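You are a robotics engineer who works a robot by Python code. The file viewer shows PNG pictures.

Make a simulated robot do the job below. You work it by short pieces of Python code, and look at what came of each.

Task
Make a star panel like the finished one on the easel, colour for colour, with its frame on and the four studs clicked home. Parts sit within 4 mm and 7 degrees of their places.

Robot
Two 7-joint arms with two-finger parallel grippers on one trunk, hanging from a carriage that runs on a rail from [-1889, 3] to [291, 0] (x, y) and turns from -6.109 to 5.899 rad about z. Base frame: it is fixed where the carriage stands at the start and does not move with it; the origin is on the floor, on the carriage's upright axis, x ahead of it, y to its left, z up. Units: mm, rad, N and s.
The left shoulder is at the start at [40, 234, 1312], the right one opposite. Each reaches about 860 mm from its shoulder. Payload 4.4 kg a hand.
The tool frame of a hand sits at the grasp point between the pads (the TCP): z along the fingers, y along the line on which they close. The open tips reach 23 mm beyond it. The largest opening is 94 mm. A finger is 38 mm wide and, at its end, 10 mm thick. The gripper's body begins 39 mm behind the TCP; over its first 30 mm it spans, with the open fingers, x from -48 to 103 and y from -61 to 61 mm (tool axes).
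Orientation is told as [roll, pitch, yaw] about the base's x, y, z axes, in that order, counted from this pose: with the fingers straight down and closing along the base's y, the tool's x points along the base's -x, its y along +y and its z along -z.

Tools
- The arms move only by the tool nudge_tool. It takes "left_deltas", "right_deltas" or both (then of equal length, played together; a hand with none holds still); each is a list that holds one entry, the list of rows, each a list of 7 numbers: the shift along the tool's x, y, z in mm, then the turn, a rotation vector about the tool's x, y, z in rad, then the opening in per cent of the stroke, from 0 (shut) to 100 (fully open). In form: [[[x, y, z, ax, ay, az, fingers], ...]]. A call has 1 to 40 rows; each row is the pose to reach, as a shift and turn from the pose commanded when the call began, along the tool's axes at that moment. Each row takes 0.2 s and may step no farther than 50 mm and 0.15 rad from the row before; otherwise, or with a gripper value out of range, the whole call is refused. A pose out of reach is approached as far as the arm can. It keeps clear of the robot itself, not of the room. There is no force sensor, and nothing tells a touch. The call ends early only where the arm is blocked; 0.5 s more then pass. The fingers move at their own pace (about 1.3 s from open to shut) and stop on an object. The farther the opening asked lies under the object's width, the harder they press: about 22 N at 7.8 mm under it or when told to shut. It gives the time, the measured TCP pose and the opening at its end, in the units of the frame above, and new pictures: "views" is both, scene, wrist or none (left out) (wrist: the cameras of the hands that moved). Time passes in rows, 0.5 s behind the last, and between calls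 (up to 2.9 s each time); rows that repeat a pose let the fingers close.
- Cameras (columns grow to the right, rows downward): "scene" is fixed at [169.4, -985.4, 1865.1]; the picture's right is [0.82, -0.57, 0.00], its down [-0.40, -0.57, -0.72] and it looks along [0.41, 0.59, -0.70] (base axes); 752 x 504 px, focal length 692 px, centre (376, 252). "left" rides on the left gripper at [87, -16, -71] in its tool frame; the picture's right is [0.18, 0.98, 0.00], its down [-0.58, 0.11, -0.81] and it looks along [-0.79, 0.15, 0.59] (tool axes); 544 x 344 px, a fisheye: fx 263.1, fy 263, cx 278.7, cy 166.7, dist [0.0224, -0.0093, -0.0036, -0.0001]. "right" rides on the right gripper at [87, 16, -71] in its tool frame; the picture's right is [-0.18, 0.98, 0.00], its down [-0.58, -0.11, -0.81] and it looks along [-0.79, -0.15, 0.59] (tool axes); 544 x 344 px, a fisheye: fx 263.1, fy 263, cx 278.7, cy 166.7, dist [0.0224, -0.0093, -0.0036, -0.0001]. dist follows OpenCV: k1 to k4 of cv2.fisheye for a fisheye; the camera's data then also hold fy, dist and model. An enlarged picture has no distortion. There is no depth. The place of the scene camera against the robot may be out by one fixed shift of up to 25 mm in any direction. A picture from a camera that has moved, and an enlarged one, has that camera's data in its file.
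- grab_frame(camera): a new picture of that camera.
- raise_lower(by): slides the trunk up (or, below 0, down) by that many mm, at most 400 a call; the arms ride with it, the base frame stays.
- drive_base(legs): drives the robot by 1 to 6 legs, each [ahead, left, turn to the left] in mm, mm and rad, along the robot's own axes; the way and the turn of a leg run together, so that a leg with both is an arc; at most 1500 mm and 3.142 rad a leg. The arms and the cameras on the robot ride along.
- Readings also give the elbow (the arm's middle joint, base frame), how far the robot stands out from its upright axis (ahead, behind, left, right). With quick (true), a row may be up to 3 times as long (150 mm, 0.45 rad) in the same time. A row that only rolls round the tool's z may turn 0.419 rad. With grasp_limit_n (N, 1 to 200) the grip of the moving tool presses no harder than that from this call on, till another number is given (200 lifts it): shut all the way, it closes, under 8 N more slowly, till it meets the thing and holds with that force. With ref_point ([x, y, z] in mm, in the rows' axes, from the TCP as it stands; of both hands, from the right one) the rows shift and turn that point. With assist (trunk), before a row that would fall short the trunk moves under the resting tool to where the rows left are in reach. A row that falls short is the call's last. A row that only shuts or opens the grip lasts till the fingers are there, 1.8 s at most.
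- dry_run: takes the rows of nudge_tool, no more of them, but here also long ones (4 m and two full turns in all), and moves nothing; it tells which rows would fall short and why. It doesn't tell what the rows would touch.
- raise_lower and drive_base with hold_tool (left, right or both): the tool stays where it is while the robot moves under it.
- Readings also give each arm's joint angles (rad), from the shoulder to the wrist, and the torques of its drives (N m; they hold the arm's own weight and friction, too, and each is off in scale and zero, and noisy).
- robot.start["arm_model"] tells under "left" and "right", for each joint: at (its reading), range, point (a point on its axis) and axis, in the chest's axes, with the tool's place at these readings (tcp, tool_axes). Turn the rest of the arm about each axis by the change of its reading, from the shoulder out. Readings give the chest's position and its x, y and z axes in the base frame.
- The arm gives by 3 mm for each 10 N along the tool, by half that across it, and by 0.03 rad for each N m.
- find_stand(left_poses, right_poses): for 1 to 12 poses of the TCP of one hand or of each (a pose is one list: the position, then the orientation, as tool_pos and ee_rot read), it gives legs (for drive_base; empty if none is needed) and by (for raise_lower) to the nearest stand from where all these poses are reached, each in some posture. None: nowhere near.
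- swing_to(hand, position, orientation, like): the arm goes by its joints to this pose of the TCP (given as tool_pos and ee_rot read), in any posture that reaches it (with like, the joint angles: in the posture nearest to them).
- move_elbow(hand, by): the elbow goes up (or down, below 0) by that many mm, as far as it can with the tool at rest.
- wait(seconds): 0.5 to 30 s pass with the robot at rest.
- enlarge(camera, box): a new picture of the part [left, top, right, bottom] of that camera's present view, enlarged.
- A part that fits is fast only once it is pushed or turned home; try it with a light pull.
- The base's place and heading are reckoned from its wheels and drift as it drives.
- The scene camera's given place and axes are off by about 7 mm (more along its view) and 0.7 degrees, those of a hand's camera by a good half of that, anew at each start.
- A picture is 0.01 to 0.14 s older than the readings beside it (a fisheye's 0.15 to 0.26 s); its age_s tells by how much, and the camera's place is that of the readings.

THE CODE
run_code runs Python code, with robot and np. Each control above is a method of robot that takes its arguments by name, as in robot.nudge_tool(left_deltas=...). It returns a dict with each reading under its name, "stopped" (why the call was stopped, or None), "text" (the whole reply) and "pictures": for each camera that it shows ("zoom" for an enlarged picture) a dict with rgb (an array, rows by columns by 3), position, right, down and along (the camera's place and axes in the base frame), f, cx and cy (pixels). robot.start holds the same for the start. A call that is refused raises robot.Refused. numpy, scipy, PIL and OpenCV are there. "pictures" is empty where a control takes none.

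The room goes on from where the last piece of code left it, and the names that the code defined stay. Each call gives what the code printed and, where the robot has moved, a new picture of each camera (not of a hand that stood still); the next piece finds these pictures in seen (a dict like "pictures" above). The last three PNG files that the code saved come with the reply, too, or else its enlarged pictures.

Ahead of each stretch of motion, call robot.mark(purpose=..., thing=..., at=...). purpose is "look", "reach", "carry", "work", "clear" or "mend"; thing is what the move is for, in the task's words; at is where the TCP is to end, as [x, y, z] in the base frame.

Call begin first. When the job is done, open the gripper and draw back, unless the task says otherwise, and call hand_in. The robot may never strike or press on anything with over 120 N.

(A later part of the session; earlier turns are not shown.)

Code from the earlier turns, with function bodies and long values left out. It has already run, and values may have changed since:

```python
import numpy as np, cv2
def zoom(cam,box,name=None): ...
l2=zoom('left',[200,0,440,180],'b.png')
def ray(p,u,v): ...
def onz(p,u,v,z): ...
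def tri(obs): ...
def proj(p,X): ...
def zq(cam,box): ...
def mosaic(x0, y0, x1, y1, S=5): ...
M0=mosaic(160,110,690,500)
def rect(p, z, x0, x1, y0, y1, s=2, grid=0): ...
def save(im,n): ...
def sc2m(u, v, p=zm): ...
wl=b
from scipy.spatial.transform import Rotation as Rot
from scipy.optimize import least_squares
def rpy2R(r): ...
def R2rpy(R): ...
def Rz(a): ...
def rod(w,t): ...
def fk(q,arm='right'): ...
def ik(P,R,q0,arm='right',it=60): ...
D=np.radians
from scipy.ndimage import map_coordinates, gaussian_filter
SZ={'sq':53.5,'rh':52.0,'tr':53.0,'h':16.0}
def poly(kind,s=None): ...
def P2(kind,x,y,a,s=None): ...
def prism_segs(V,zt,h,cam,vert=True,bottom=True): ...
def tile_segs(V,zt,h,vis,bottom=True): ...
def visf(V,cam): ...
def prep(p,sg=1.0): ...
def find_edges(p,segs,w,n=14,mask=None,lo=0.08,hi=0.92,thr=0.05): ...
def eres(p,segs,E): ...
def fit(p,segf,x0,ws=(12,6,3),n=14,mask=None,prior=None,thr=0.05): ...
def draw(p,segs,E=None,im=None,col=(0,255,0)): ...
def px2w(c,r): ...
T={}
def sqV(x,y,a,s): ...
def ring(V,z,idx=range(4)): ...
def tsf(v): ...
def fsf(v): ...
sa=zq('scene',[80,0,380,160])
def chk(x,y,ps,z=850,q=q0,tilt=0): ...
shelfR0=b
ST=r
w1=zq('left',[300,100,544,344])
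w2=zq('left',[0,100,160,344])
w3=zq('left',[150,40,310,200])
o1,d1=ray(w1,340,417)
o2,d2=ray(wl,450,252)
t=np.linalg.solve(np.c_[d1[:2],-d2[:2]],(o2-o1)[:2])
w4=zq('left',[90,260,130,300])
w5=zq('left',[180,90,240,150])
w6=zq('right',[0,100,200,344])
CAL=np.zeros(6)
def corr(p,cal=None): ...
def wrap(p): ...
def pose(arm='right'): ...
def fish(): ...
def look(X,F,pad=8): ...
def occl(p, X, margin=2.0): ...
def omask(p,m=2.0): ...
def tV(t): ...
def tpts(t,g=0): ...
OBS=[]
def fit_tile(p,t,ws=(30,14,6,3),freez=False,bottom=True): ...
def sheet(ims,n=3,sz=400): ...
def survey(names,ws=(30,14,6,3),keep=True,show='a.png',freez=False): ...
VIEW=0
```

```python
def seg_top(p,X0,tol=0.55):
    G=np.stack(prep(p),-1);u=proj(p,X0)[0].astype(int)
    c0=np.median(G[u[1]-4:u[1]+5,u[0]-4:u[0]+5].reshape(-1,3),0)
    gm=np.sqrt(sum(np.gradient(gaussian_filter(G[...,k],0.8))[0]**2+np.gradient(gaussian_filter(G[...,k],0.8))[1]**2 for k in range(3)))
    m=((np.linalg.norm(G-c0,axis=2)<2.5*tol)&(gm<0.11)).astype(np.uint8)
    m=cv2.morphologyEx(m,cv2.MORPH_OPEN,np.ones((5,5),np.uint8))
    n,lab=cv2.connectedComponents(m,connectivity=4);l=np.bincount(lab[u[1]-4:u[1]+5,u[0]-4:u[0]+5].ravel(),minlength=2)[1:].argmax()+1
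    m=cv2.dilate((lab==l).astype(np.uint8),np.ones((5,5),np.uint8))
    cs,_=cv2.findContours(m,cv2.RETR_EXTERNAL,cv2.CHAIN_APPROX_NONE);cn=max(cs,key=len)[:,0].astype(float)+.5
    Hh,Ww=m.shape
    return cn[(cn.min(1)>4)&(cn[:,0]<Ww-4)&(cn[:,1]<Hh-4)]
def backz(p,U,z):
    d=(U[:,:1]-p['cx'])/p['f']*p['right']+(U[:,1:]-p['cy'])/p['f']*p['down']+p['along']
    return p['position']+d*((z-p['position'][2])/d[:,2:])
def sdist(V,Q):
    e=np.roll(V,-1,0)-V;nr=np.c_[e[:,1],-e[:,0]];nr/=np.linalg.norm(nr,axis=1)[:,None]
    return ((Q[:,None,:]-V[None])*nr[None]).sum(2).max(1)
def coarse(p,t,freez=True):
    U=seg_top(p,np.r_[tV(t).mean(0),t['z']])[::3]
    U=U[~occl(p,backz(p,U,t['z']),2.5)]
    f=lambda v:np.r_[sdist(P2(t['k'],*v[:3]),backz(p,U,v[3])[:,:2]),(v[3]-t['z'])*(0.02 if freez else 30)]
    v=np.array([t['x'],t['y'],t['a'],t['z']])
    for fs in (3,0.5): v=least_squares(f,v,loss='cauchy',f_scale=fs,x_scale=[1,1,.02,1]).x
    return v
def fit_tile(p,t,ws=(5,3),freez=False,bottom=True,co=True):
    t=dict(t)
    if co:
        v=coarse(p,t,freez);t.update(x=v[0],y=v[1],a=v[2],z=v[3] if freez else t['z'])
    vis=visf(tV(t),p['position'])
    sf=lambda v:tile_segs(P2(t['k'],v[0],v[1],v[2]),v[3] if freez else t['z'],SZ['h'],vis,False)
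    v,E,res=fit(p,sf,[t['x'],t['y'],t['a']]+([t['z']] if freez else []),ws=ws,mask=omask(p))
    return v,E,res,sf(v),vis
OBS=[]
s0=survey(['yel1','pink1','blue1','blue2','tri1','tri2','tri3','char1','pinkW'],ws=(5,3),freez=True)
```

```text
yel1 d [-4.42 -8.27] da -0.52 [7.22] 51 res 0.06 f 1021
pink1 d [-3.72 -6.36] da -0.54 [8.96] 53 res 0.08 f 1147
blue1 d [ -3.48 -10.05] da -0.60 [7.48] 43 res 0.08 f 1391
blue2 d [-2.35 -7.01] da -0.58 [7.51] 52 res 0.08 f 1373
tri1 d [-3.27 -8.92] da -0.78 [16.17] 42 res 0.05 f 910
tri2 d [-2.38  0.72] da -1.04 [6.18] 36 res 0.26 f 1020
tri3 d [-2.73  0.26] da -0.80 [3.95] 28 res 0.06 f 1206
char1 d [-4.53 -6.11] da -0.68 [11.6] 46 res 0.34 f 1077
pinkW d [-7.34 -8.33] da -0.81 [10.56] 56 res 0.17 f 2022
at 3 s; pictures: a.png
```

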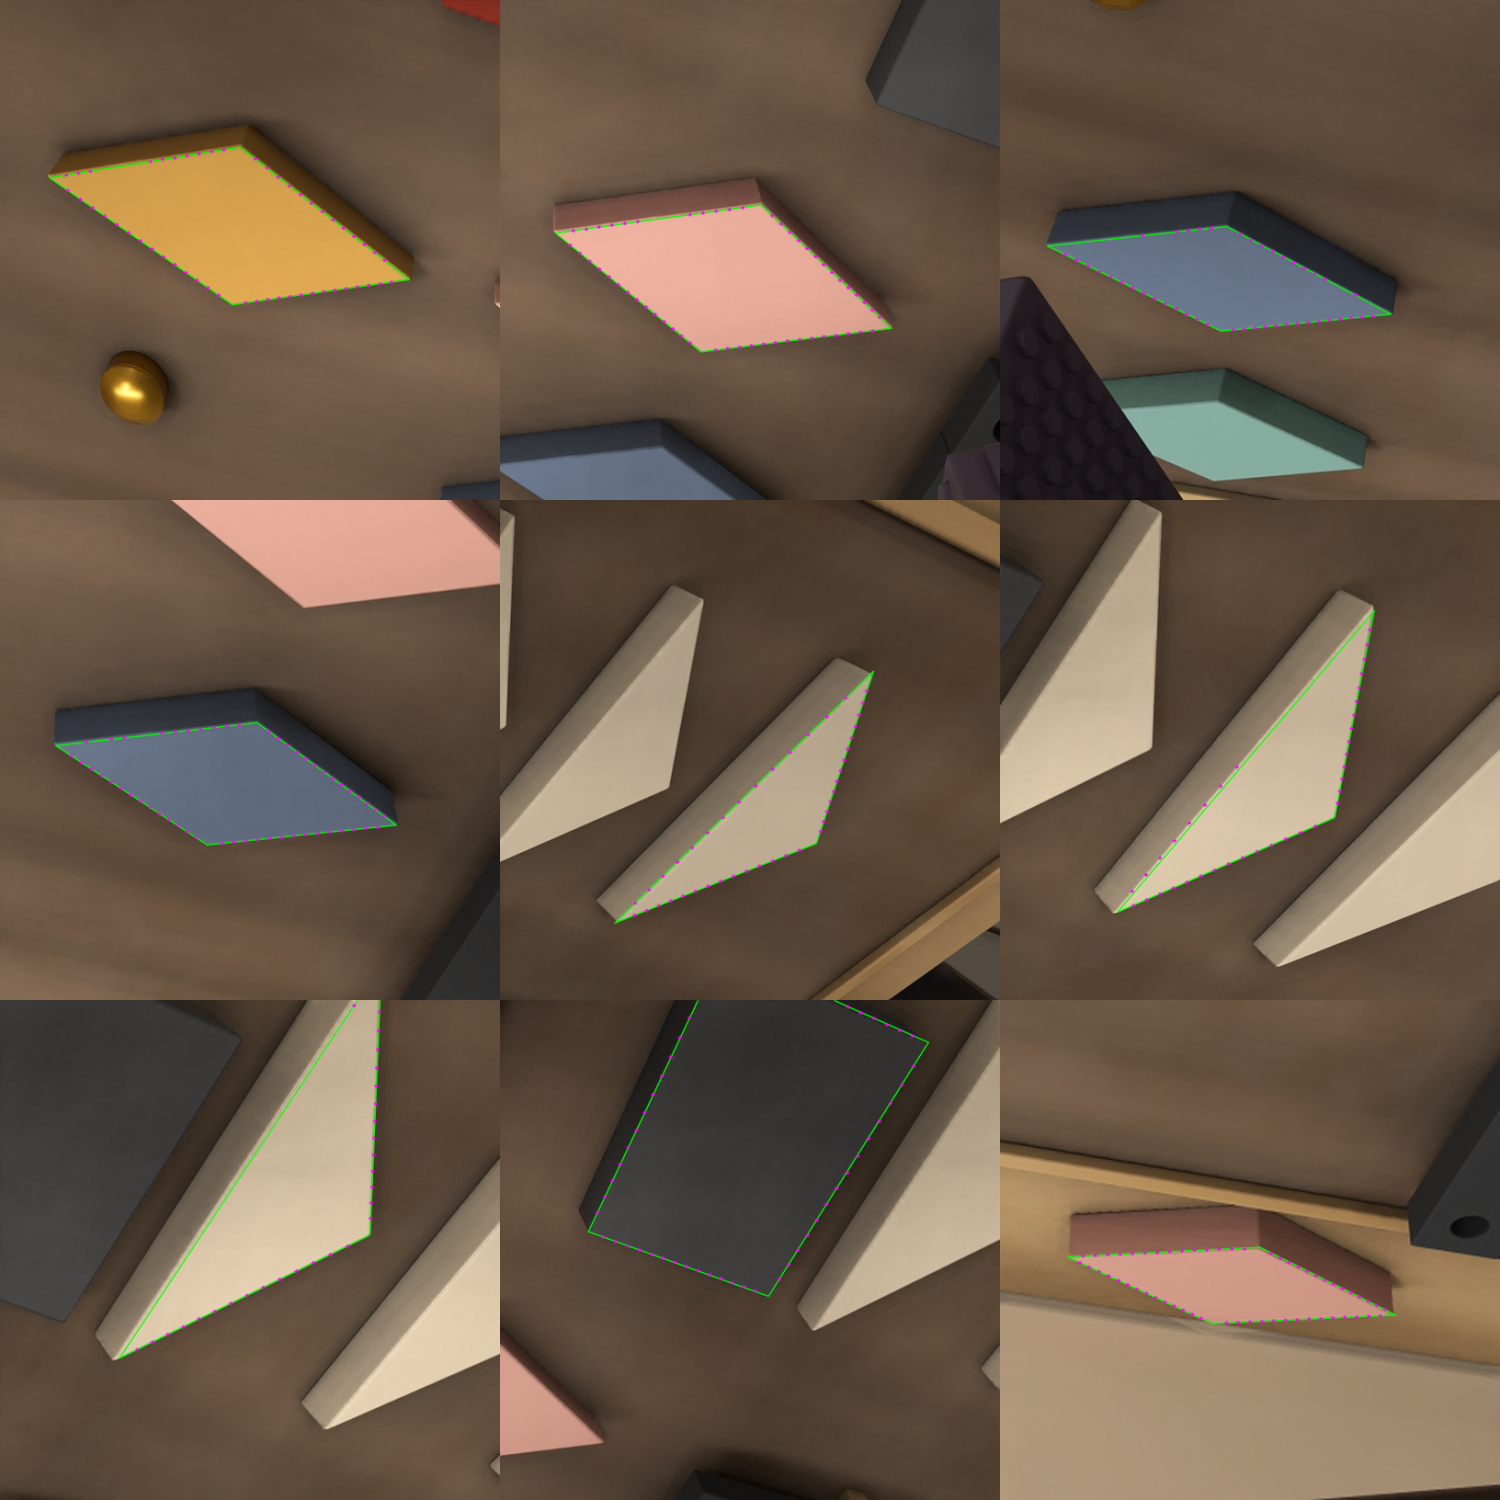

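```python
def zw(box):
    p=wrap(zq('right',box));p['tcp'],p['R']=pose();p['open']=ST['right_gripper_width'];return p
fA=zw([120,95,220,195]);fB=zw([345,65,445,165]);fC=zw([100,60,460,290])
def fsegs(p,w=None):
    w=(p['open'] if w is None else w)/2;S=[]
    for s in (1,-1):
        pts=[[19,s*w,-20],[19,s*w,23],[-19,s*w,23],[-19,s*w,-20]]
        for i in range(3): S.append((np.array(pts[i]),np.array(pts[i+1])))
        S.append((np.array([19,s*w,23]),np.array([19,s*(w+10),23])))
        S.append((np.array([19,s*(w+10),10]),np.array([19,s*(w+10),23])))
    return [(p['tcp']+p['R']@A,p['tcp']+p['R']@B) for A,B in S]
save(sheet([draw(q,fsegs(q),im=np.clip(q['rgb']*1.6,0,255).astype(np.uint8)) for q in (fA,fB)],2,800),'a.png')
# shift scene-frame map into the hand's frame
c0=np.array([740,-60.])
for n,t in T.items():
    t['sx'],t['sy'],t['sa'],t['sz']=t['x'],t['y'],t['a'],t['z']
    xy=Rz(D(-0.55))[:2,:2]@(np.array([t['x'],t['y']])-c0)+c0+[-3.7,-7.6]
    t.update(x=xy[0],y=xy[1],a=t['a']+D(-0.55),z=t['z']+7.5)
from scipy.spatial.transform import Slerp
STROKE=94.0
def plan(wps,g=None,v=190.,w=0.62,blend=25.,minrows=2,arm='right',start=None):
    """wps: list of (pos,R). g: opening in mm or list of (fraction,mm). Smooth rows."""
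    P0,Rr=start or pose(arm)
    Ps=[P0]+[np.array(x[0],float) for x in wps];Rs=[Rr]+[x[1] for x in wps]
    # dense polyline in metric time
    dur=[max(np.linalg.norm(Ps[i+1]-Ps[i])/v,Rot.from_matrix(Rs[i].T@Rs[i+1]).magnitude()/w,1e-3) for i in range(len(wps))]
    ts=np.r_[0,np.cumsum(dur)];N=600;tt=np.linspace(0,ts[-1],N)
    Pd=np.stack([np.interp(tt,ts,np.array(Ps)[:,k]) for k in range(3)],1)
    rv=[np.zeros(3)]+[Rot.from_matrix(Rr.T@R_).as_rotvec() for R_ in Rs[1:]]
    Rd=np.stack([np.interp(tt,ts,np.array(rv)[:,k]) for k in range(3)],1)
    Z=np.c_[Pd,Rd];k=int(min(N//3,blend/v/ts[-1]*N))
    if k>1 and len(wps)>1:
        Zp=np.r_[2*Z[0]-Z[k:0:-1],Z,2*Z[-1]-Z[-2:-k-2:-1]];ker=np.hanning(2*k+1);ker/=ker.sum()
        Z=np.stack([np.convolve(Zp[:,j],ker,'valid') for j in range(6)],1)
    Ta=min(0.5,np.sqrt(ts[-1]*0.5));Tt=ts[-1]+Ta;n=max(minrows,int(np.ceil(Tt/0.2)))
    u=np.linspace(0,Tt,2000);vel=np.clip(np.minimum(u,Tt-u)/Ta,0,1);s=np.cumsum(vel);s/=s[-1]
    fr=np.interp(np.arange(1,n+1)/n*Tt,u,s);rows=[]
    for i,f_ in enumerate(fr):
        z=np.array([np.interp(f_,np.linspace(0,1,N),Z[:,j]) for j in range(6)])
        gg=g
        if isinstance(g,list): gg=[m for q_,m in g if f_>=q_][-1]
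        rows.append(list(Rr.T@(z[:3]-P0))+list(z[3:])+[float(np.clip(gg/STROKE*100,0,100))])
    return [[float(x) for x in r_] for r_ in rows]
LOG=[]
def run(rows,**kw):
    global ST,VIEW
    r=robot.nudge_tool(right_deltas=[rows],**kw);ST=r;VIEW+=1;LOG.append({k:v for k,v in r.items() if k not in('pictures',)})
    print('rows',len(rows),'stopped',r['stopped'],'tcp',r['right_tool_pos'],'rot',np.degrees(r['right_ee_rot']),'w',r['right_gripper_width'],'q',r['right_joint angles'],'chest z',r['chest position'][2])
    return r
def RY(ps,tilt=0): return rpy2R([0,tilt,ps])
t=T['blue2'];ps=t['a']-np.pi/8
rows=plan([([t['x'],t['y'],t['z']+23+45],RY(ps))],g=54)
print(np.array(rows));print(robot.dry_run(right_deltas=[rows])['text'])
```

```text
[[  -3.85    0.32    4.58   -0.     -0.     -0.02   57.45]
 [ -15.36    1.27   18.28   -0.     -0.     -0.09   57.45]
 [ -34.15    2.83   40.64   -0.     -0.     -0.19   57.45]
 [ -54.73    4.53   65.13   -0.     -0.     -0.31   57.45]
 [ -75.31    6.24   89.62   -0.     -0.     -0.42   57.45]
 [ -95.89    7.94  114.11   -0.     -0.     -0.54   57.45]
 [-114.65    9.5   136.44   -0.     -0.     -0.64   57.45]
 [-126.13   10.45  150.1    -0.     -0.     -0.71   57.45]
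 [-129.95   10.76  154.64   -0.     -0.     -0.73   57.45]]
every row is in reach
at 3 s; pictures: scene, a.png
```

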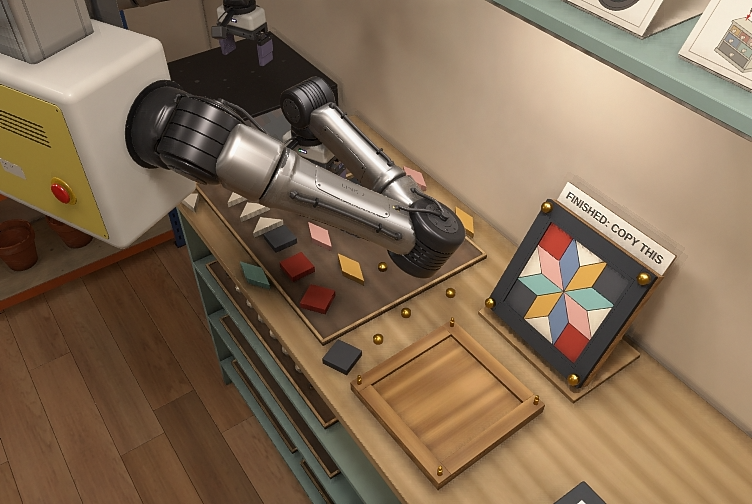

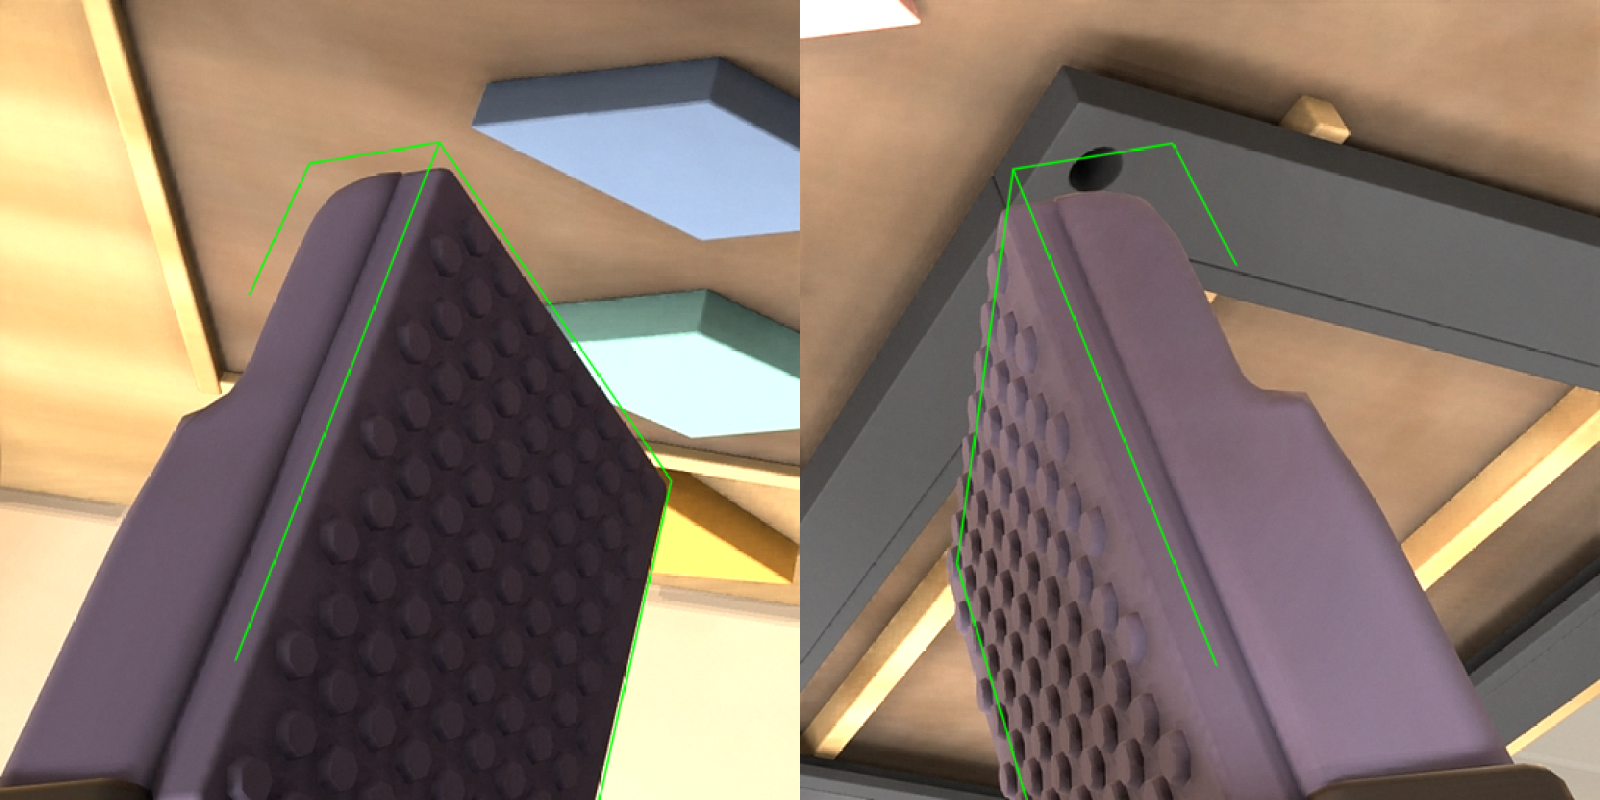

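```python
robot.mark(purpose="reach",thing="blue rhombus tile",at=[t['x'],t['y'],t['z']+17])
r=run(rows)
print('target',t['x'],t['y'],t['z']+68,np.degrees(ps))
```

```text
rows 9 stopped None tcp [770.8, -7.8, 910.2] rot [ 0.29 -0.29 67.09] w 54.3 q [0.714, 0.768, -1.157, 1.885, 0.948, -1.527, 0.272] chest z 1312.9
target 773.2114056291067 -8.671474147596824 910.0 67.08718278875824
at 6 s; pictures: scene, right
```

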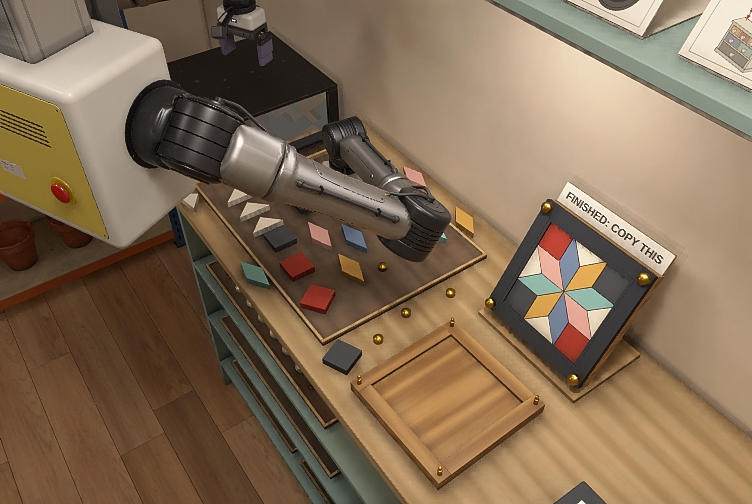

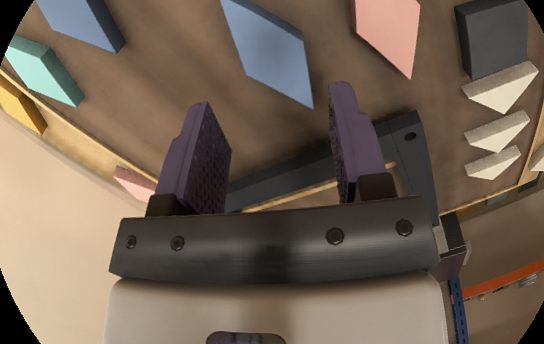

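```python
s1=survey(['blue2','pink1','blue1','teal1','char1','tri3','tri2','tri1','yelW'],ws=(5,3),freez=True)
fA2=zw([150,90,250,190]);fB2=zw([305,70,405,170]);fC2=zw([100,60,480,290])
save(sheet([draw(q,fsegs(q),im=np.clip(q['rgb']*1.6,0,255).astype(np.uint8)) for q in (fA2,fB2)],2,800),'b.png')
```

```text
blue2 d [-2.91 -5.65] da 0.81 [0.44] 41 res 0.14 f 871
pink1 d [-1.11  4.26] da 0.32 [0.35] 36 res 0.15 f 829
blue1 d [-1.72  2.41] da 0.15 [2.39] 54 res 0.08 f 316
teal1 d [-3.59  2.61] da -0.04 [3.14] 56 res 0.05 f 280
char1 d [0.22 2.31] da 0.19 [3.41] 56 res 0.20 f 297
tri3 d [0.35 0.68] da -0.06 [4.44] 42 res 0.02 f 490
tri2 d [ 0.87 -1.32] da -0.08 [5.41] 42 res 0.03 f 598
numpy/_core/fromnumeric.py:3860: RuntimeWarning: Mean of empty slice.
  return _methods._mean(a, axis=axis, dtype=dtype,
numpy/_core/_methods.py:144: RuntimeWarning: invalid value encountered in scalar divide
  ret = ret.dtype.type(ret / rcount)
tri1 d [ 135.58 -280.02] da -0.70 [135.53] 0 res nan f 746
yelW d [-1.09  5.78] da 0.01 [-1.22] 51 res 0.07 f 265
at 6 s; pictures: a.png, b.png
```

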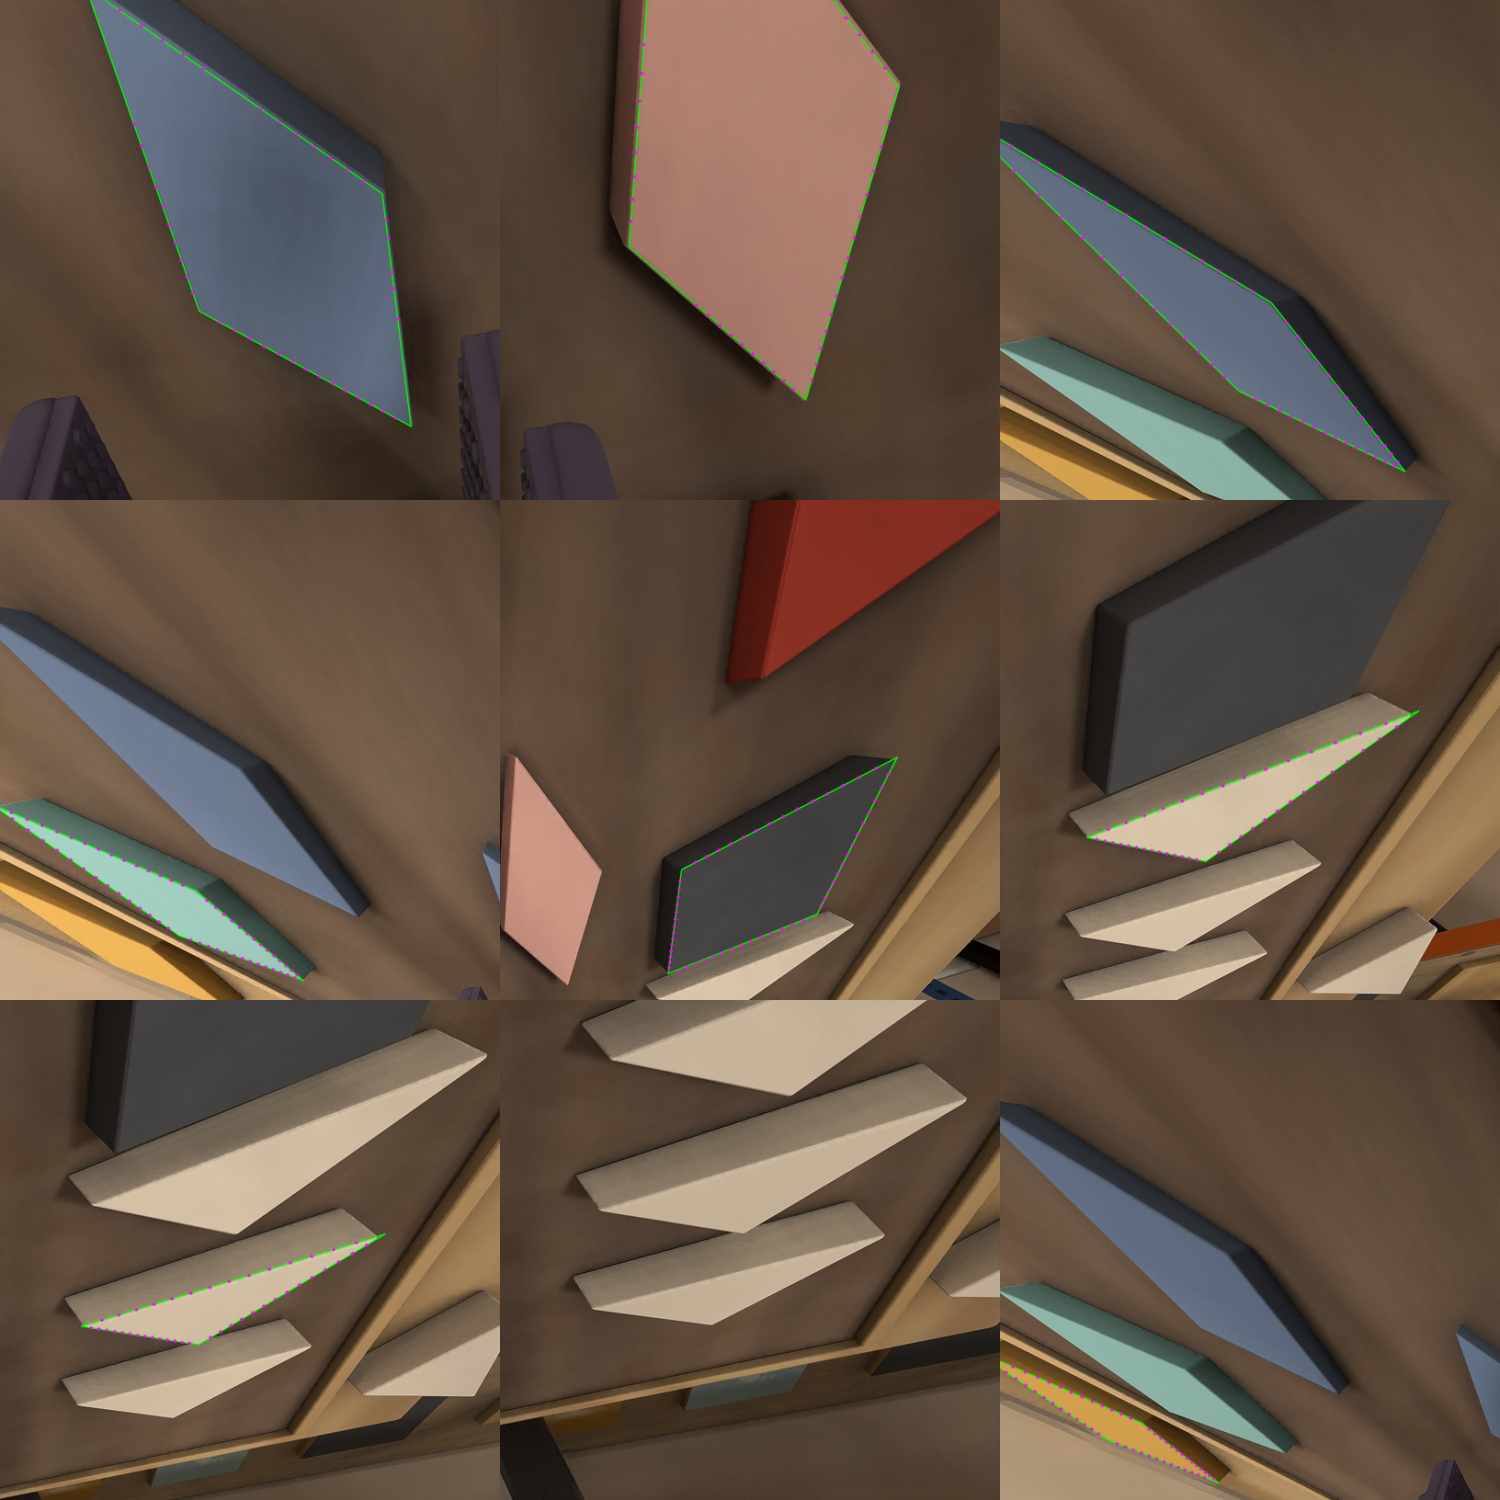

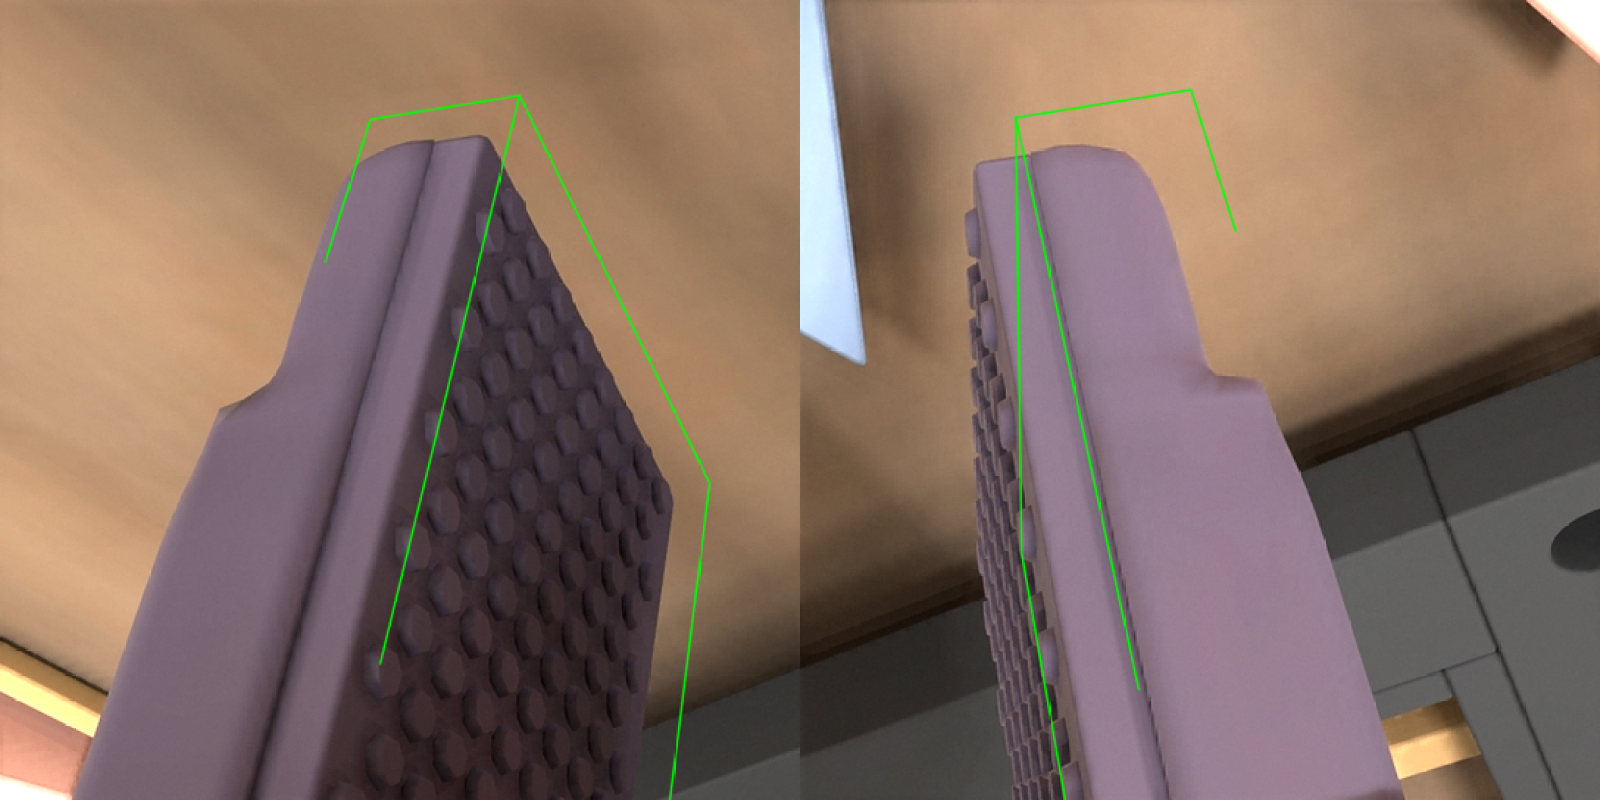

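```python
def he(p): return p['R'].T@(p['pos0']-p['tcp']),p['R'].T@np.c_[p['right0'],p['down0'],p['along0']]
st=robot.start;ps0=wrap(st['pictures']['right']);ps0['tcp']=np.array(st['right_tool_pos']);ps0['R']=rpy2R(st['right_ee_rot'])
np.set_printoptions(precision=4)
for q in (ps0,fA,fB,fA2,fB2): print(*he(q),q['f'],q['cx'],q['cy'],sep='\n')
np.set_printoptions(precision=2)
def fkw(r):
    p,R,_,_=fk(r['right_joint angles']);A=np.array(r['chest axes']).T
    return A@p+r['chest position'],np.degrees(R2rpy(A@R))
print(fkw(ST),ST['right_tool_pos'],np.degrees(ST['right_ee_rot']))
print(ST['text'])
```

```text
[ 86.3418  16.6292 -70.8441]
[[-0.1852 -0.5803 -0.7931]
 [ 0.9827 -0.109  -0.1497]
 [ 0.0003 -0.8072  0.5904]]
263.1
278.7
166.7
[ 85.1378  17.8084 -70.2686]
[[-0.1854 -0.5818 -0.7919]
 [ 0.9826 -0.1122 -0.1477]
 [-0.0029 -0.8056  0.5926]]
1143.8
803.7
383.5
[ 85.1378  17.8084 -70.2686]
[[-0.1854 -0.5818 -0.7919]
 [ 0.9826 -0.1122 -0.1477]
 [-0.0029 -0.8056  0.5926]]
1060.4
-273.0
525.0
[ 85.3521  16.1386 -70.3478]
[[-0.1859 -0.5809 -0.7925]
 [ 0.9826 -0.1082 -0.1512]
 [ 0.0021 -0.8067  0.5909]]
1246.9
680.6
415.0
[ 85.3521  16.1386 -70.3478]
[[-0.1859 -0.5809 -0.7925]
 [ 0.9826 -0.1082 -0.1512]
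 [ 0.0021 -0.8067  0.5909]]
1226.2
-123.2
518.8
(array([771.08,  -7.26, 909.68]), array([ 0.17, -0.25, 67.  ])) [770.8, -7.8, 910.2] [ 0.29 -0.29 67.09]
clock: 5.5
left_tool_pos: [738.0, 339.1, 1131.9]
left_ee_rot: [0.001, 0.001, 0.442]
left_gripper_width: 93.7
left_joint angles: [1.379, 0.501, -1.347, 1.63, 1.41, -1.709, 1.1]
left_joint torques: [17.76, 0.97, 8.5, 1.07, -0.38, 0.03, -0.03]
left_elbow: [464.7, 511.7, 1253.7]
right_tool_pos: [770.8, -7.8, 910.2]
right_ee_rot: [0.005, -0.005, 1.171]
right_gripper_width: 54.3
right_joint angles: [0.714, 0.768, -1.157, 1.885, 0.948, -1.527, 0.272]
right_joint torques: [13.12, 4.79, 7.36, 4.84, -0.06, 0.07, 0.12]
right_elbow: [701.8, -326.1, 1100.5]
right joints allow a turn about the tool's z of: [3.316, -3.491]
trunk travel left (down, up): [-529.0, 241.0]
robot x, y, heading: [287.3, 1.2, 0.441]
stands out: [604.0, 94.0, 462.0, 553.0]
chest position: [285.9, -0.1, 1312.9]
chest axes: [[0.9043, 0.4269, -0.0001], [-0.4269, 0.9043, 0.0], [0.0001, 0.0, 1.0]]
at 6 s; pictures: none, as the robot has not moved
```

```python
HE_t0=np.array([85.6,16.8,-70.5]);A_=np.mean([he(q)[1] for q in (ps0,fA,fA2)],0);U_,_,V_=np.linalg.svd(A_);HE_R0=U_@V_
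HE=np.zeros(6)
def HEtr(h=None):
    h=HE if h is None else h; return HE_t0+h[:3],Rot.from_rotvec(h[3:]).as_matrix()@HE_R0
def fused(p):
    A=np.c_[p['right0'],p['down0'],p['along0']];R2=A@HE_R0.T
    U,_,V=np.linalg.svd(p['R0r']+R2);R=U@V
    return (p['tcp0r']+p['pos0']-R@HE_t0)/2,R
def setcam(p,tcp,R,h=None):
    t,A=HEtr(h);B=R@A;q=dict(p);q.update(tcp=tcp,R=R,position=tcp+R@t,right=B[:,0],down=B[:,1],along=B[:,2]);return q
def fix(p):
    if 'tcp0r' not in p: p['tcp0r'],p['R0r']=p['tcp'],p['R']
    return setcam(p,*fused(p))
for ob in OBS: ob['p']=fix(ob['p'])
OB=[ob for ob in OBS if len(ob['E'])>30 and not(ob['view']==0 and ob['n'] in('tri2','tri3'))]
# scene observations
SO=[]
for n,t in T.items():
    vis=visf(P2(t['k'],t['sx'],t['sy'],t['sa']),M0['position'])
    sf=lambda v:tile_segs(P2(t['k'],*v[:3]),t['sz'],15,vis,False)
    v,E,res=fit(M0,sf,[t['sx'],t['sy'],t['sa']],ws=(4,3));SO.append(dict(n=n,E=E))
M0w=dict(M0,pos0=M0['position'],right0=M0['right'],down0=M0['down'],along0=M0['along'])
k_=544/800
FF=[(fA,-1,0,402,173),(fB,1,0,254,199),(fA2,-1,0,433,141),(fB2,1,0,231,154),(fA,-1,1,183,418),(fB,1,1,508,393),(fA2,-1,1,220,408),(fB2,1,1,461,382),(fA,-1,2,667,483),(fA2,-1,2,672,495)]
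names=list(T)
def BA(OB,x0=None):
    views=sorted({o['view'] for o in OB});nv=len(views)
    def unpack(x): return x[:6],x[6:12],x[12:14],x[14:17],x[17:26].reshape(3,3),x[26:26+48].reshape(16,3),x[74:].reshape(nv,6)
    def f(x):
        h,sc,zz,sz,ff,tp,vp=unpack(x);R_=[];S=dict(zip(('sq','rh','tr'),sz))
        def segs(n):
            t=T[n];return tile_segs(P2(t['k'],*tp[names.index(n)],S[t['k']]),zz[1-t['mat']],15,None,False)
        for o in OB:
            d=vp[views.index(o['view'])];p=o['p'];tcp,R=fused(p)
            q=setcam(p,tcp+d[:3],Rot.from_rotvec(d[3:]).as_matrix()@R,h);sg=segs(o['n'])
            dist=(sg[0][0]-q['position'])@q['along']
            R_.append(eres(q,sg,o['E'])*dist/q['f']/0.3/2.5)
        q=corr(M0w,sc)
        for o in SO: R_.append(eres(q,segs(o['n']),o['E'])*0.4/0.3/2.5)
        for p,s,i,u,v in FF:
            q=setcam(p,np.zeros(3),np.eye(3),h);X=np.array([ff[i,0],s*(p['open']/2+ff[i,1]),ff[i,2]])
            R_.append((proj(q,X)[0]-[u*k_,v*k_])/1.5)
        R_+=[h[:3]/3,h[3:]/0.005,sc[:3]/15,sc[3:]/0.015,(vp[:,:3]/0.5).ravel(),(vp[:,3:]/0.0015).ravel(),(ff[0]-[18.5,3.5,22.5])/[.5,2,.5],(ff[2]-[-18.5,.6,22.5])/[.5,1,.5],(ff[1]-[18,14,5])/10]
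        return np.concatenate(R_)
    x=np.r_[HE,np.zeros(6),842,838,53.8,53.3,53,[18.5,3.5,22.5,18,14,5,-18.5,.6,22.5],np.array([[T[n]['x'],T[n]['y'],T[n]['a']] for n in names]).ravel(),np.zeros(nv*6)]
    r=least_squares(f,x,loss='soft_l1',x_scale='jac',max_nfev=25)
    sd=np.sqrt(np.diag(np.linalg.inv(r.jac.T@r.jac)))
    return unpack(r.x),unpack(sd),r
(h_,sc_,zz_,sz_,ff_,tp_,vp_),sd_,r_=BA(OB)
print('HE',h_[:3],np.degrees(h_[3:]),'sd',sd_[0][:3],np.degrees(sd_[0][3:]));print('scene',sc_[:3],np.degrees(sc_[3:]));print('z',zz_,sd_[2],'sizes',sz_,sd_[3]);print(ff_);print(vp_[:,:3],np.degrees(vp_[:,3:]));print(np.sqrt(np.mean(r_.fun**2)))
for n,v in zip(names,tp_): print(n,v[:2],np.degrees(v[2]).round(2))
```

```text
HE [ 1.18  2.23 -0.21] [ 0.23  0.12 -0.15] sd [0.64 0.28 0.65] [0.08 0.1  0.1 ]
scene [ -0.06  -0.26 -16.37] [-0.03 -0.05  0.44]
z [844.39 836.18] [1.2  1.25] sizes [54.09 53.3  53.58] [0.34 0.33 0.4 ]
[[ 18.25   3.7   22.51]
 [ 17.81  12.91   1.27]
 [-18.42   0.28  22.84]]
[[-0.02  0.75 -1.06]
 [ 0.53 -1.54  0.25]] [[-0.03 -0.02 -0.06]
 [ 0.    0.06  0.02]]
0.9410243273558807
pinkW [998.14  41.99] 87.77
yelW [ 993.58 -149.2 ] 74.2
teal1 [ 914.11 -132.15] 89.94
blue1 [ 841.86 -132.07] 90.03
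blue2 [769.32 -10.47] 89.68
pink1 [697.64  -7.87] 89.85
yel1 [ 697.14 -131.84] 89.87
tealN [527.77 -23.36] 100.45
tri1 [618.35 224.98] 89.74
tri2 [617.95 161.81] 89.93
tri3 [617.75  98.7 ] 89.93
tri4 [523.51 282.72] 10.41
char1 [623.46  36.83] -1.03
red1 [609.29 -60.33] -0.15
red2 [ 597.14 -163.08] 35.42
charN [ 561.43 -306.99] 23.9
at 6 s; pictures: none, as the robot has not moved
```

```python
ims=[]
for o in OBS:
    if o['view']==1 and o['n'] in('blue2','pink1'):
        p=o['p'];print(p['f'],p['cx'],p['cy'],p['position'],p['pos0'],p['age_s']);ims.append(draw(p,[],o['E'],im=np.clip(p['rgb']*1.4,0,255).astype(np.uint8)))
save(sheet(ims,2,800),'a.png')
print(s1['blue2'],s1['pink1'],s0['blue2'],s0['pink1'])
q=zw([200,0,330,120]);print(q['f'],q['cx'],q['cy']);print(fit_tile(q,T['blue2'],freez=True)[0])
```

```text
871.6 329.7 656.1 [722.5  -80.57 980.27] [722.9 -80.6 980.2] 0.223
829.1 -137.6 743.0 [722.5  -80.57 980.27] [722.9 -80.6 980.2] 0.223
[770.3  -14.33   1.58 842.44] [699.78  -4.18   1.57 842.35] [773.99  -7.73   1.56 842.01] [700.31  -7.55   1.56 843.46]
932.5 331.9 707.1
[770.37 -14.28   1.58 842.23]
at 6 s; pictures: a.png
```

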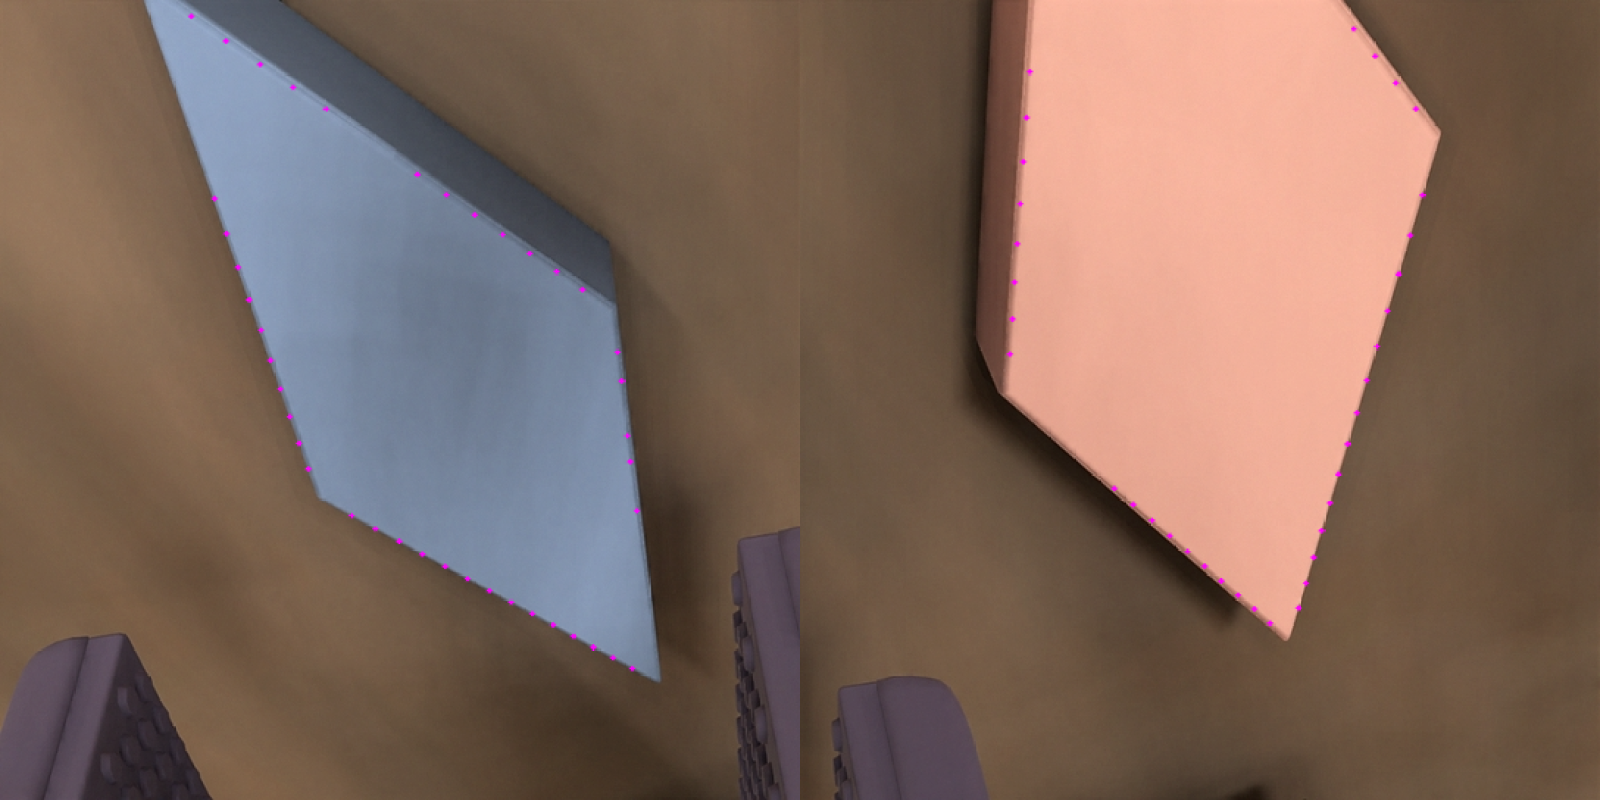

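```python
q=zq('scene',[290,180,440,280]);im=q['rgb'].copy()
for n,t in T.items(): draw(q,tile_segs(P2(t['k'],t['sx'],t['sy'],t['sa']),t['sz'],15,None,False),im=im)
save(im,'a.png')
```

```text
at 6 s; pictures: a.png
```

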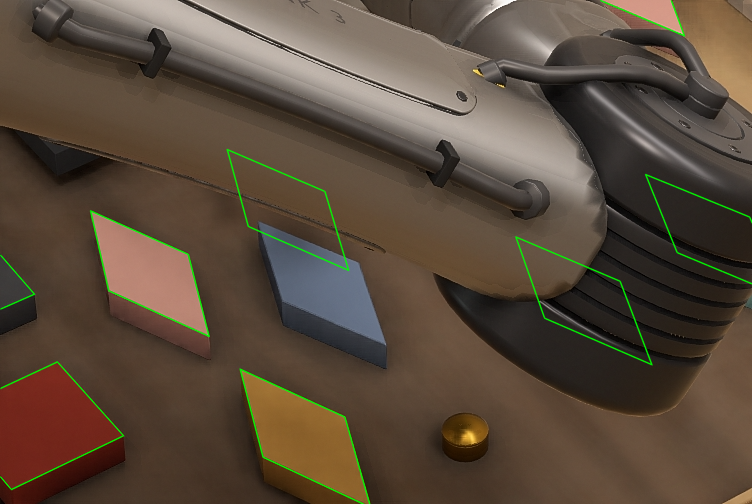

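```python
r=robot.wait(seconds=1.0);ST=r;print(r['clock'],r['right_tool_pos'])
q=zq('scene',[290,180,440,280]);im=q['rgb'].copy()
for n,t in T.items(): draw(q,tile_segs(P2(t['k'],t['sx'],t['sy'],t['sa']),t['sz'],15,None,False),im=im)
save(im,'a.png')
save(fish()['rgb'],'b.png')
```

```text
6.6 [770.7, -7.9, 910.5]
at 7 s; pictures: scene, a.png, b.png
```

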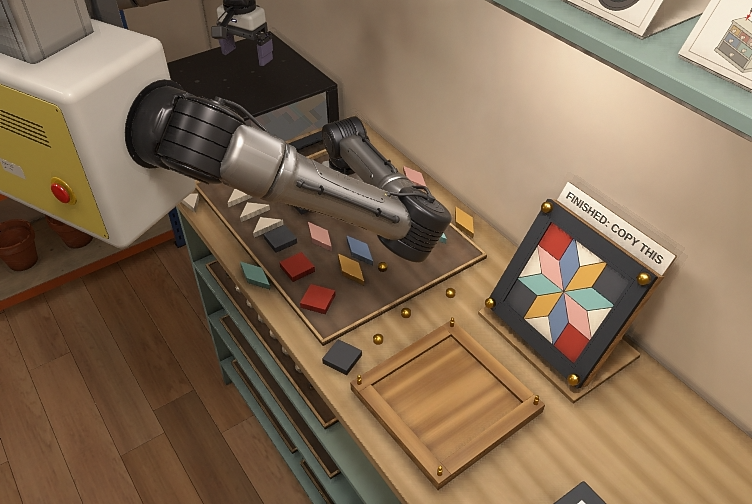

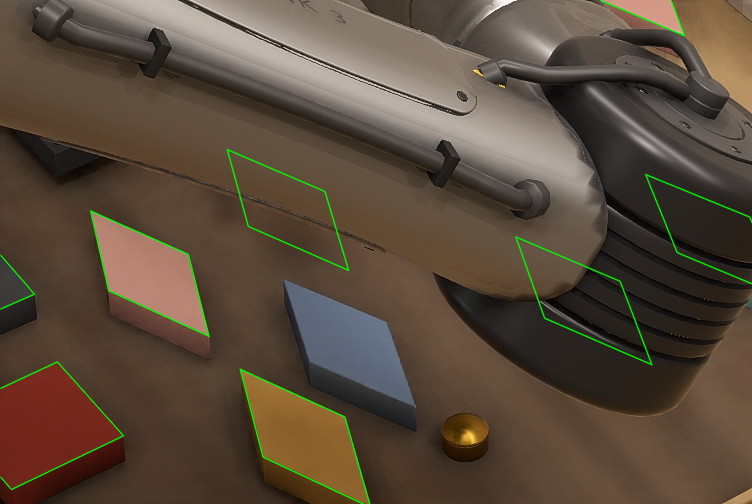

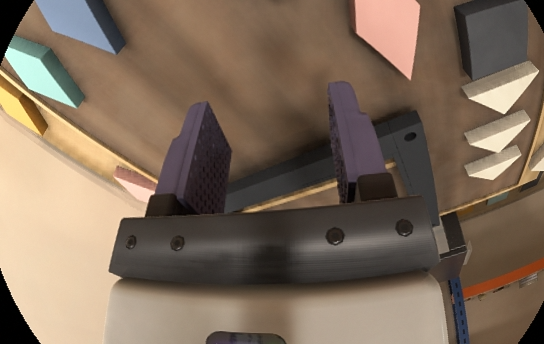

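```python
OB=[o for o in OB if not(o['view']==1 and o['n']=='blue2')]
(h_,sc_,zz_,sz_,ff_,tp_,vp_),sd_,r_=BA(OB)
print('HE',h_[:3],np.degrees(h_[3:]),'sd',sd_[0][:3],np.degrees(sd_[0][3:]));print('scene',sc_[:3],np.degrees(sc_[3:]));print('z',zz_,sd_[2],'sizes',sz_,sd_[3]);print(ff_);print(vp_[:,:3],np.degrees(vp_[:,3:]));print(np.sqrt(np.mean(r_.fun**2)))
HE=h_.copy();SC=sc_.copy()
for n,v in zip(names,tp_):
    T[n].update(x=v[0],y=v[1],a=v[2],z=zz_[1-T[n]['mat']]);print(n,v[:2],np.degrees(v[2]).round(2))
def scn(box):
    p=zq('scene',box);p=dict(p,pos0=p['position'],right0=p['right'],down0=p['down'],along0=p['along']);prep(p);return corr(p,SC)
q=scn([310,210,410,280]);
t=T['blue2'];X=onz(q,(360-310)*q['f']/692.4,(249-210)*q['f']/692.4,t['z'])
sf=lambda v:tile_segs(P2('rh',*v),t['z'],15,None,False)
v,E,res=fit(q,sf,[X[0],X[1],t['a']],ws=(14,8,4));print(v,np.degrees(v[2]),len(E),np.median(abs(res)));save(draw(q,sf(v),E),'a.png')
```

```text
HE [-0.25  0.96  0.76] [ 0.1   0.01 -0.22] sd [1.3  0.69 1.29] [0.17 0.15 0.17]
scene [ 0.21 -0.03 -8.67] [0.   0.01 0.25]
z [843.06 836.74] [1.71 1.76] sizes [53.86 53.2  53.28] [0.45 0.44 0.5 ]
[[ 18.14   2.57  21.24]
 [ 18.05  12.51   0.23]
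 [-18.73   0.6   22.57]]
[[ 0.5   0.97 -1.86]
 [ 0.76 -2.34 -0.33]] [[-0.21 -0.07 -0.05]
 [-0.21 -0.24  0.01]]
0.6631405973330972
pinkW [998.43  41.34] 87.86
yelW [ 994.27 -148.78] 74.23
teal1 [ 916.82 -131.22] 90.05
blue1 [ 844.41 -131.69] 90.08
blue2 [772.38  -8.25] 89.89
pink1 [700.07  -7.96] 90.07
yel1 [ 699.91 -131.61] 89.97
tealN [530.23 -25.74] 100.54
tri1 [620.53 224.11] 89.92
tri2 [620.41 160.46] 90.16
tri3 [620.31  97.74] 90.13
tri4 [525.31 277.91] 10.41
char1 [626.02  36.38] -0.82
red1 [612.22 -60.36] 0.02
red2 [ 600.33 -162.63] 35.58
charN [ 564.26 -307.29] 24.06
[746.72 -94.67   1.59] 91.07751925064036 56 0.14794756945942605
at 7 s; pictures: a.png
```

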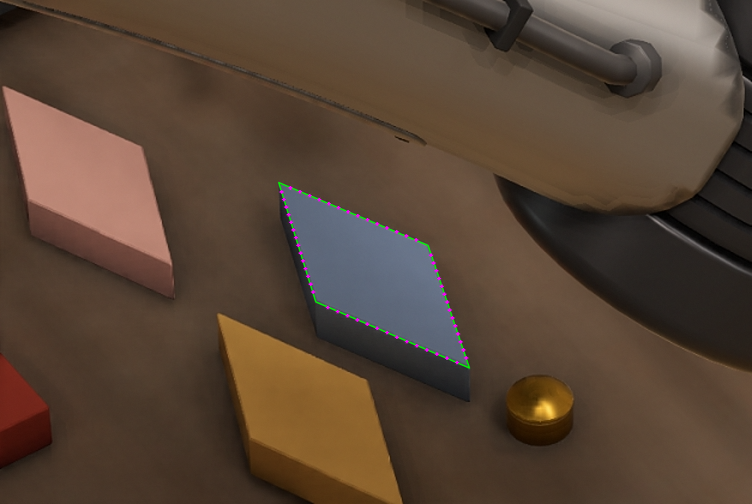

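```python
t=T['blue2'];t.update(x=v[0],y=v[1],a=v[2])
def zw(box):
    p=wrap(zq('right',box));p['tcp'],p['R']=pose();p['open']=ST['right_gripper_width'];return fix(p)
def fish():
    p=wrap(robot.grab_frame(camera='right')['pictures']['right']);p['tcp'],p['R']=pose();p['open']=ST['right_gripper_width'];return fix(p)
def look(X,F,pad=8):
    U=proj(F,X);b=np.r_[U.min(0)-pad,U.max(0)+pad]
    b=np.clip(b,0,[544,344,544,344]).round().astype(int)
    if b[2]-b[0]<20 or b[3]-b[1]<8: return None
    return zw(b)
def u2(a): return np.array([np.cos(a),np.sin(a)])
ps=t['a']-np.pi/8;xy=np.array([t['x'],t['y']])+10*u2(ps)
robot.mark(purpose="reach",thing="blue rhombus tile",at=[xy[0],xy[1],t['z']+17])
P,_=pose()
r=run(plan([(np.r_[xy,t['z']+23+14],RY(ps))],g=48,v=150))
print(xy)
s2=survey(['blue2','pink1','char1','red1','tri3','blue1'],ws=(5,3),freez=True)
```

```text
rows 6 stopped None tcp [751.6, -84.8, 879.6] rot [ 0.17  0.06 68.58] w 48.0 q [0.592, 0.949, -1.166, 1.972, 0.916, -1.391, 0.211] chest z 1312.9
[750.37 -85.36]
blue2 d [-0.79  2.05] da -0.44 [-0.12] 43 res 0.48 f 748
pink1 d [-1.56  3.47] da -0.09 [-0.41] 33 res 0.07 f 873
char1 d [-0.48  0.4 ] da -0.11 [1.7] 44 res 0.09 f 622
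red1 d [-1.37  1.91] da -0.14 [0.92] 50 res 0.37 f 285
tri3 d [ 118.68 -232.25] da 0.13 [105.13] 0 res nan f 659
blue1 d [-2.94  1.97] da -0.35 [1.5] 52 res 0.09 f 469
at 8 s; pictures: scene, right, a.png
```

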